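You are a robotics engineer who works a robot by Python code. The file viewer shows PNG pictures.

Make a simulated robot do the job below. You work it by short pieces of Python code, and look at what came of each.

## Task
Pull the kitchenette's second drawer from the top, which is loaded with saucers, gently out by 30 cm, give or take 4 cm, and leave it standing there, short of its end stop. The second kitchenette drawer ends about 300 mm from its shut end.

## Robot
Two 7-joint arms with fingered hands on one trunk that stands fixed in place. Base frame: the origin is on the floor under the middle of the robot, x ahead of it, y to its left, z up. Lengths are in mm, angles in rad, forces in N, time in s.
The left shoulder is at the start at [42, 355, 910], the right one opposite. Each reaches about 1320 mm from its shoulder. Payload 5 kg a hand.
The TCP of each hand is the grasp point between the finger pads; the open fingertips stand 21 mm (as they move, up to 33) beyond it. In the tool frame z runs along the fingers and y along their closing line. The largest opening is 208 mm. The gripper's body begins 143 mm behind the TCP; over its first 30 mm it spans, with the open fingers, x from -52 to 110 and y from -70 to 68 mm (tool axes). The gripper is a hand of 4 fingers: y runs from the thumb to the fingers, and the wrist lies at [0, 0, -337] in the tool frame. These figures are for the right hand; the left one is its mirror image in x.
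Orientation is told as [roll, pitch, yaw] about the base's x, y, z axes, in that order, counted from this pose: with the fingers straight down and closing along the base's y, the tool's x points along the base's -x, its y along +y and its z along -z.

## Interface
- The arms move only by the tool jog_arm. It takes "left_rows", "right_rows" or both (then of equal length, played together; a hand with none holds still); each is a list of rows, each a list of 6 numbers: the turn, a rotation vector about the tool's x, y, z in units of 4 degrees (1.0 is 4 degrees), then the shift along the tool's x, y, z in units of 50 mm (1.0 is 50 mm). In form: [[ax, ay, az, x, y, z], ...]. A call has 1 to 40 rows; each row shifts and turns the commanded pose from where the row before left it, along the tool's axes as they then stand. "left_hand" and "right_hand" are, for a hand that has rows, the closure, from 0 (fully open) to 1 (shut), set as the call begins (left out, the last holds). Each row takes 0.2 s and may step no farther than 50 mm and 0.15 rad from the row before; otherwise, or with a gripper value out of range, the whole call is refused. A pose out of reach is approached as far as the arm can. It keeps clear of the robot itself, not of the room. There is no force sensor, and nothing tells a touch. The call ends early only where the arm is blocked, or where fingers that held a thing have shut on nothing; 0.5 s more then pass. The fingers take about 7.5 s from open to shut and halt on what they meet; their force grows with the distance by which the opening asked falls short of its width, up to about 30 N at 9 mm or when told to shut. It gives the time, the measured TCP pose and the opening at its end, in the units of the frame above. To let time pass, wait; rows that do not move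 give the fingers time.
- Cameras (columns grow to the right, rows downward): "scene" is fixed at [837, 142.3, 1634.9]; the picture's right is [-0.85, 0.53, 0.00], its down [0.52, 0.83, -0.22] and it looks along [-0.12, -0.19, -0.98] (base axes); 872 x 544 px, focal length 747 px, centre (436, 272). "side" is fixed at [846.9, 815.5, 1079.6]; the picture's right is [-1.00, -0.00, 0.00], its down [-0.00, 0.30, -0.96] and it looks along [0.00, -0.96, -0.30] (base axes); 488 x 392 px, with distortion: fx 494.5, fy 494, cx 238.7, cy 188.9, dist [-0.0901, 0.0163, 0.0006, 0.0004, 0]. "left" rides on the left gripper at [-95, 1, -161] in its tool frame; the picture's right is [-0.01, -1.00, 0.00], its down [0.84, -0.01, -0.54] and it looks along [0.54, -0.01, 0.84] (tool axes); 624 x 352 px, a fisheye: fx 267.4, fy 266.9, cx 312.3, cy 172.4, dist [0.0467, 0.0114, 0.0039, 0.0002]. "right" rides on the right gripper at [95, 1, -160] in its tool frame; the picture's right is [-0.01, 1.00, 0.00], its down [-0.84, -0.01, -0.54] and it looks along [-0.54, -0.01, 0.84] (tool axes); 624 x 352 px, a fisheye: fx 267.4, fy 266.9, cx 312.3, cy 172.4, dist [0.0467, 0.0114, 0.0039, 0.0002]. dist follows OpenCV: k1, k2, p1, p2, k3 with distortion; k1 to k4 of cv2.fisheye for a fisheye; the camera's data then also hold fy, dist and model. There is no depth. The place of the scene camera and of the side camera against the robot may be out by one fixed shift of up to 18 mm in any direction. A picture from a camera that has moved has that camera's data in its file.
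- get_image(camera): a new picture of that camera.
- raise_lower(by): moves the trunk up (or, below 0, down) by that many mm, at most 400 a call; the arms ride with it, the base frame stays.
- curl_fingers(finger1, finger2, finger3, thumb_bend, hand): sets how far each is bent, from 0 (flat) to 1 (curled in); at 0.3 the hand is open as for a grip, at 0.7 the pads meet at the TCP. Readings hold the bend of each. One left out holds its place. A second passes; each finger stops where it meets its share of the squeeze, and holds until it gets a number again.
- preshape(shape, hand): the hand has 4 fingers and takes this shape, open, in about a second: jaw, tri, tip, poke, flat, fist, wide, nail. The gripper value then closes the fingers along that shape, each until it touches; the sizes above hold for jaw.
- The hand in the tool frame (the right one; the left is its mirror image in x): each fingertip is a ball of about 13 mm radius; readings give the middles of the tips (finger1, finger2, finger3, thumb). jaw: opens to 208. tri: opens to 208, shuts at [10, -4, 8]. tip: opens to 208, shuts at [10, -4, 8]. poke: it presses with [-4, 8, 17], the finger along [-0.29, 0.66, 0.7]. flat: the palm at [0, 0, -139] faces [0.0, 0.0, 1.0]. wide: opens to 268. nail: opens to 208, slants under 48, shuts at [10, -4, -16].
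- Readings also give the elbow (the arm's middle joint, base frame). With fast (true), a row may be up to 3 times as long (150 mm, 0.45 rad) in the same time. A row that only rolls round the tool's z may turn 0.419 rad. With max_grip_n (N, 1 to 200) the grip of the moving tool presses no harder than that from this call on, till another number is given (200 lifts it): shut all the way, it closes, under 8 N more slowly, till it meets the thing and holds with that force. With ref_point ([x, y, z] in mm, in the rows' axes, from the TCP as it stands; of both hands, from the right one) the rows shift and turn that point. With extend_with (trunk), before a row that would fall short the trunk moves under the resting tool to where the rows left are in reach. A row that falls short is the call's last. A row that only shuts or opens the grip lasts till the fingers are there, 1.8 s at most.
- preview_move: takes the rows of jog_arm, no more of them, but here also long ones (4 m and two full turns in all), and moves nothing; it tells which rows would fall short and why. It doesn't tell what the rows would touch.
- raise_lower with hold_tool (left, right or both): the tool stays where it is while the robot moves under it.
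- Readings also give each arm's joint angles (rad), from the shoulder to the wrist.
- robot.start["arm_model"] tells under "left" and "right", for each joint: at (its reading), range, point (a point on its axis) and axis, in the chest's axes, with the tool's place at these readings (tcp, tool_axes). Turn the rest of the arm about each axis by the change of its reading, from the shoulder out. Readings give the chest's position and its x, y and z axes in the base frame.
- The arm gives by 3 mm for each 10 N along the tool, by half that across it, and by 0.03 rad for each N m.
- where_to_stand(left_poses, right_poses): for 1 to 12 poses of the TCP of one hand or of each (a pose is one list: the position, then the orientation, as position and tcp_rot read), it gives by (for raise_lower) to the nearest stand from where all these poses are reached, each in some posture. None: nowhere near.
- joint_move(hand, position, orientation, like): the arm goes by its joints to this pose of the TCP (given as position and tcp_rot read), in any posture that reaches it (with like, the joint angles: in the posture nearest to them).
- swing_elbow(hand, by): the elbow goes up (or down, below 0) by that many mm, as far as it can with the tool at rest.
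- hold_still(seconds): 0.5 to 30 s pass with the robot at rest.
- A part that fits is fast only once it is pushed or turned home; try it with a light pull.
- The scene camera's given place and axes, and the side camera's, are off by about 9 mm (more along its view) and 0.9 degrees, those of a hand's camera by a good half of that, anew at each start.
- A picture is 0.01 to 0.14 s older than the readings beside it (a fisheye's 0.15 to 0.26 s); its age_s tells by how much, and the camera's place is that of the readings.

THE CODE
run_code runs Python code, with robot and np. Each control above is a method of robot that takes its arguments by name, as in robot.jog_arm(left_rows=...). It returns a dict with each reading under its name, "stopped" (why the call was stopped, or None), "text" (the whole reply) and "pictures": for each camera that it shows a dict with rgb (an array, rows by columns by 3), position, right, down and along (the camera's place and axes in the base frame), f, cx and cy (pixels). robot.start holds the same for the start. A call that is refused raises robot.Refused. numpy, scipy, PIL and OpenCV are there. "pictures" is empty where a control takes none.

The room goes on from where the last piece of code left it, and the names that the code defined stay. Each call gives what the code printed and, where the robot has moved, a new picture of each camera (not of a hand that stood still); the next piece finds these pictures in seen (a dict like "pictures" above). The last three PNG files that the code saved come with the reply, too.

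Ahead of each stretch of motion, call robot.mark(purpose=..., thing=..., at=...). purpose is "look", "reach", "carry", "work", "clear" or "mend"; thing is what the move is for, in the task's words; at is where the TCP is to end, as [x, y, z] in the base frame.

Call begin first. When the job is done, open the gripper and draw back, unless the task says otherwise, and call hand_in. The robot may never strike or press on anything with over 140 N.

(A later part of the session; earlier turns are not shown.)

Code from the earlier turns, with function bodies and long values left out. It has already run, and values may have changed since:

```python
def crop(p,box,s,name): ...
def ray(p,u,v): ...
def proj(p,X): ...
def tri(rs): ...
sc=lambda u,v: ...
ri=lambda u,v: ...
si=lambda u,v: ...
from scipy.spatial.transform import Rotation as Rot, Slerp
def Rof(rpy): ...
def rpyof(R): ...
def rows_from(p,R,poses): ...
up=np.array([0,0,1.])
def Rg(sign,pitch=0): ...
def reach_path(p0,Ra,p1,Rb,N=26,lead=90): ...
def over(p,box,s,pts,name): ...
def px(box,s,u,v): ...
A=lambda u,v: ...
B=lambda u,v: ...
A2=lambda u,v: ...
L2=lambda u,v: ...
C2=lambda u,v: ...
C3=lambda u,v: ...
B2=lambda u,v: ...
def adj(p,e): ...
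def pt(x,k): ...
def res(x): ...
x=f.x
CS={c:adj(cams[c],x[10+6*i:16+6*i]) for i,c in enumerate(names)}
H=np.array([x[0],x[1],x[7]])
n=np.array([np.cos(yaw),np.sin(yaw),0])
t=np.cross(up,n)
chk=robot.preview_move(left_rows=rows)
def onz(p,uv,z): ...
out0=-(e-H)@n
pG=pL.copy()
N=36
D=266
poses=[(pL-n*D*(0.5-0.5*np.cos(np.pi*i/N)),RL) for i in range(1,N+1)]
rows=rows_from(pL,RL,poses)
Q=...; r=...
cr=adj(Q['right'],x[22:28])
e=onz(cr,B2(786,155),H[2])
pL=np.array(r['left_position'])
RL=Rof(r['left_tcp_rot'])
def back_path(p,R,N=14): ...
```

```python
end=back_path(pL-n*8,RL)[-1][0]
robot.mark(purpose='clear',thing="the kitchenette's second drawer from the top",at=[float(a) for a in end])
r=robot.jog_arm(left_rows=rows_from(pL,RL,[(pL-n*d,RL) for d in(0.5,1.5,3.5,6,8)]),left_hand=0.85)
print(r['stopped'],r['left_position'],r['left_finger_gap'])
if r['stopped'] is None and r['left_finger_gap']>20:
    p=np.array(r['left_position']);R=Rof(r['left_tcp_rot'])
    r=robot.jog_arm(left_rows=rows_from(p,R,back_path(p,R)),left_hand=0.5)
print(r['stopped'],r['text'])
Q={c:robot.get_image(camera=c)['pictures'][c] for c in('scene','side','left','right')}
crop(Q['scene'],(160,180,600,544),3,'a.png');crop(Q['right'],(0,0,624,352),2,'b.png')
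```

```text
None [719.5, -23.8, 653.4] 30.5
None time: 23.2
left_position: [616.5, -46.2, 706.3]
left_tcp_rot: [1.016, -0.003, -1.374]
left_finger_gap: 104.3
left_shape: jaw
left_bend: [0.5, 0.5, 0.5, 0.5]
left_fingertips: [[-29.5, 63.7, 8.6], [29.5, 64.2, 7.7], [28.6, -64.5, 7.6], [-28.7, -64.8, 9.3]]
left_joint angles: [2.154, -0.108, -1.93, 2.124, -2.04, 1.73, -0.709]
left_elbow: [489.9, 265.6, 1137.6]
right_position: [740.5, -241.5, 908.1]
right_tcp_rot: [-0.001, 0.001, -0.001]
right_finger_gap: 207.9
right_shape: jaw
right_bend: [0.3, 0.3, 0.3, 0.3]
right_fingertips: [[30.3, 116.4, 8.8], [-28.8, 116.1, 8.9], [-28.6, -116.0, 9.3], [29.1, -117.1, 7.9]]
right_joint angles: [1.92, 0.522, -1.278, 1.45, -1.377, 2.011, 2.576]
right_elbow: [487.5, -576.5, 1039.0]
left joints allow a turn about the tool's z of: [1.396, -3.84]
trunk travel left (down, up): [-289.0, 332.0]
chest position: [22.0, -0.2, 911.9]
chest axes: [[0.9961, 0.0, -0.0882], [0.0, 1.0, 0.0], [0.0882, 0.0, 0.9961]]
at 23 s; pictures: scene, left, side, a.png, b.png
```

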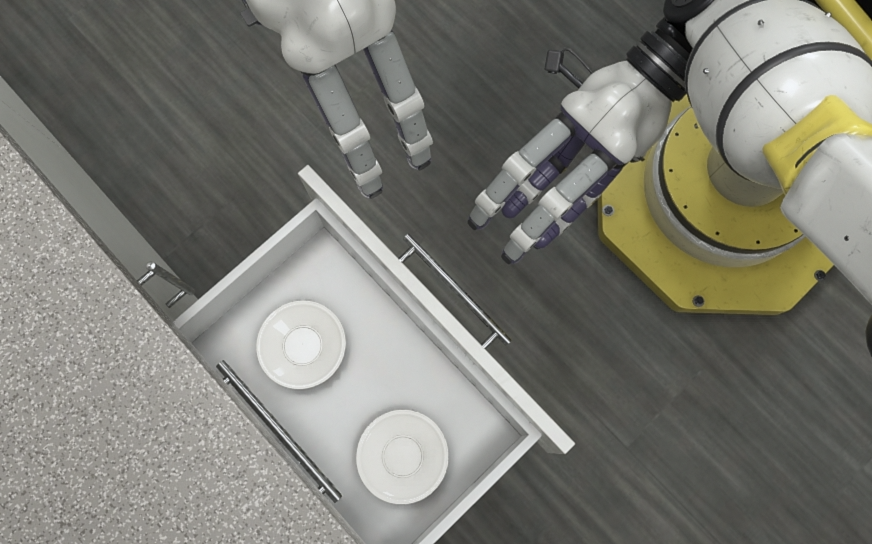

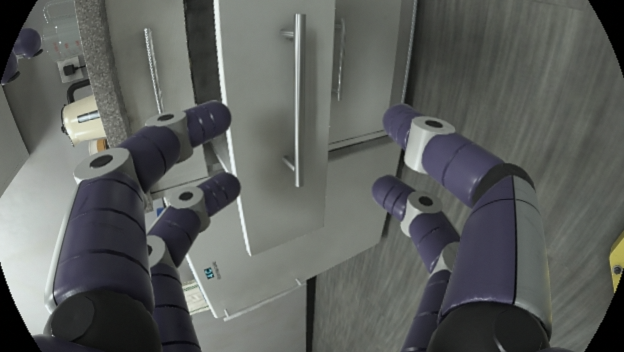

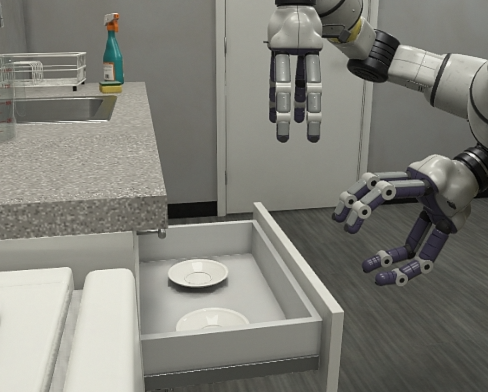

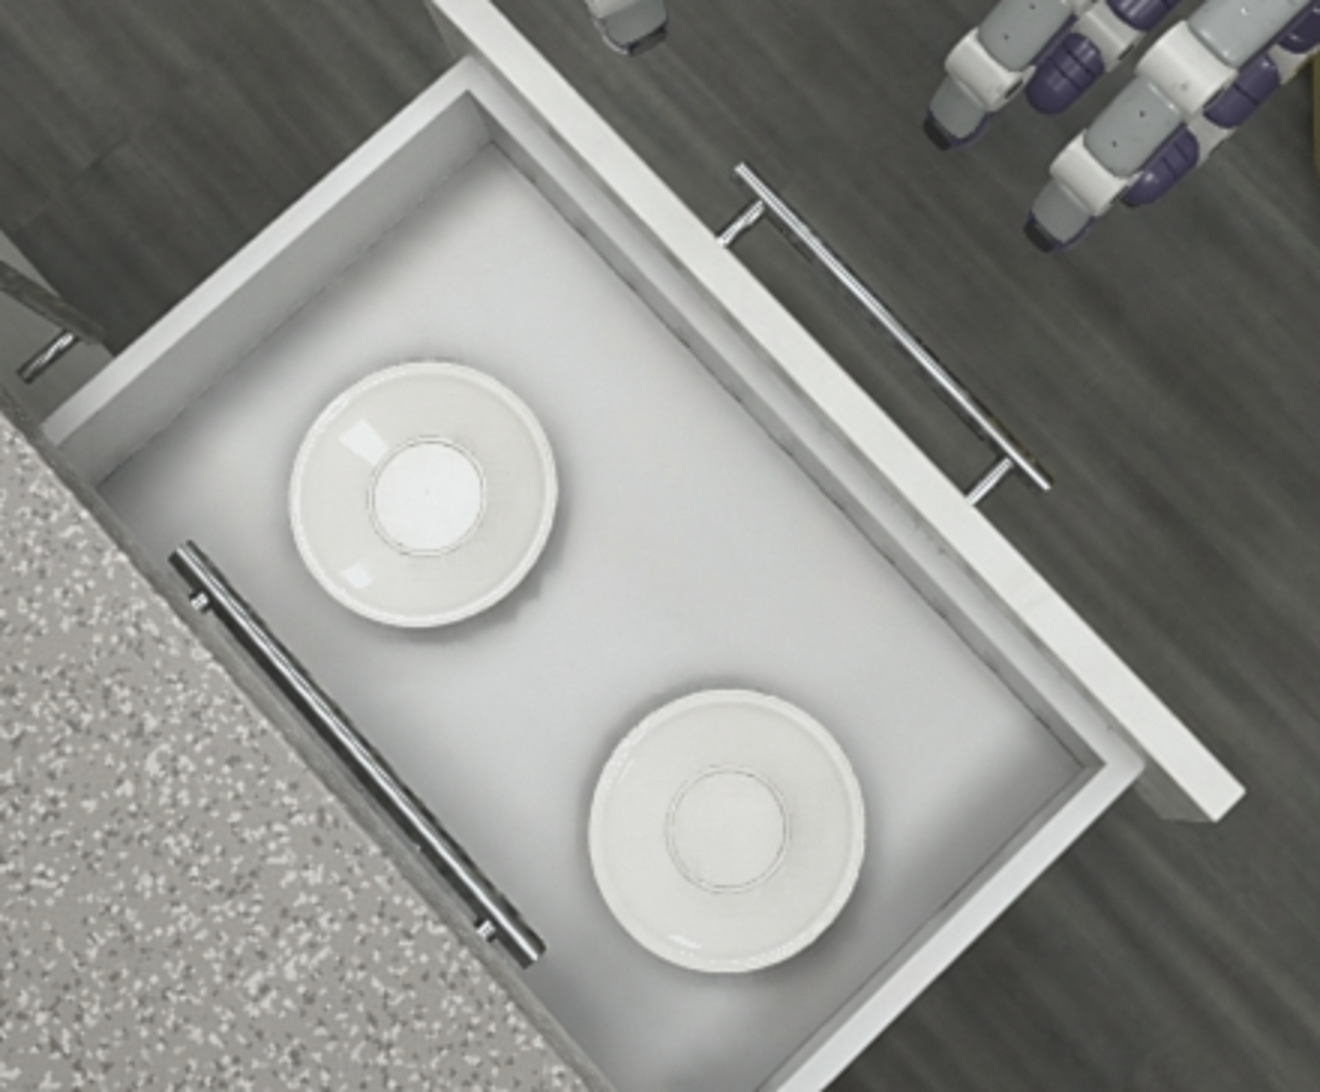

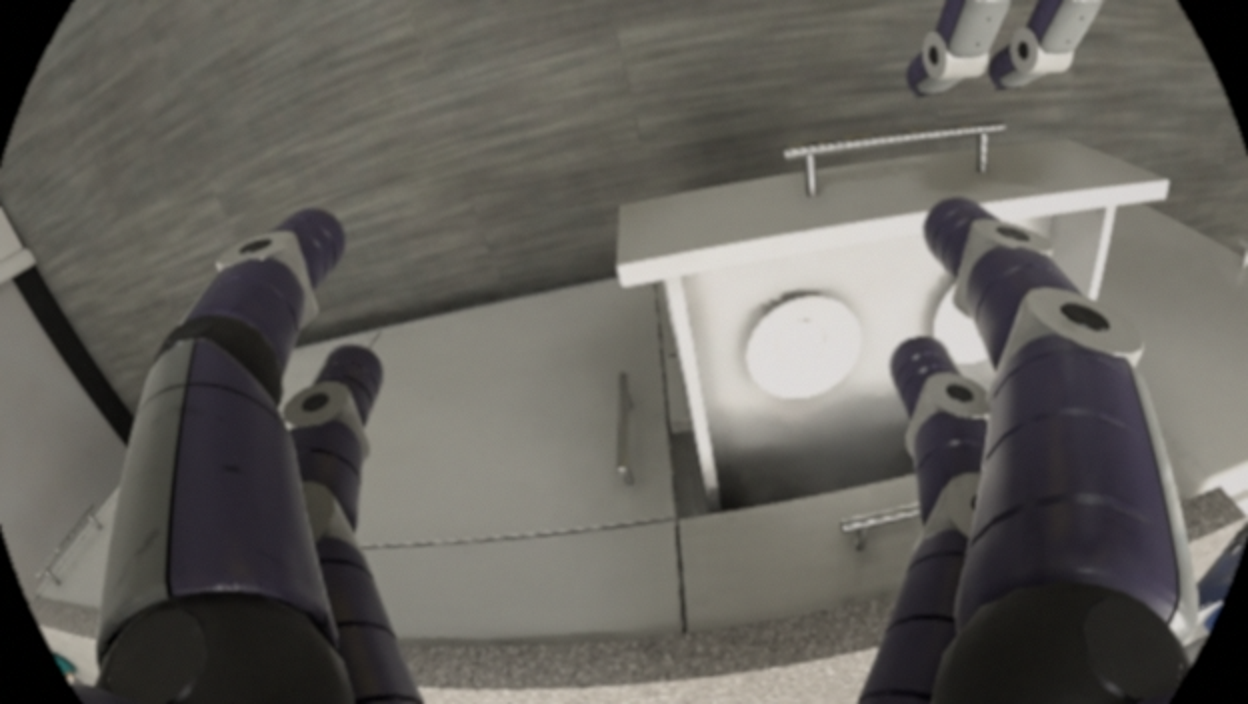

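Request:
hand_in()

```text
Handed in.
```

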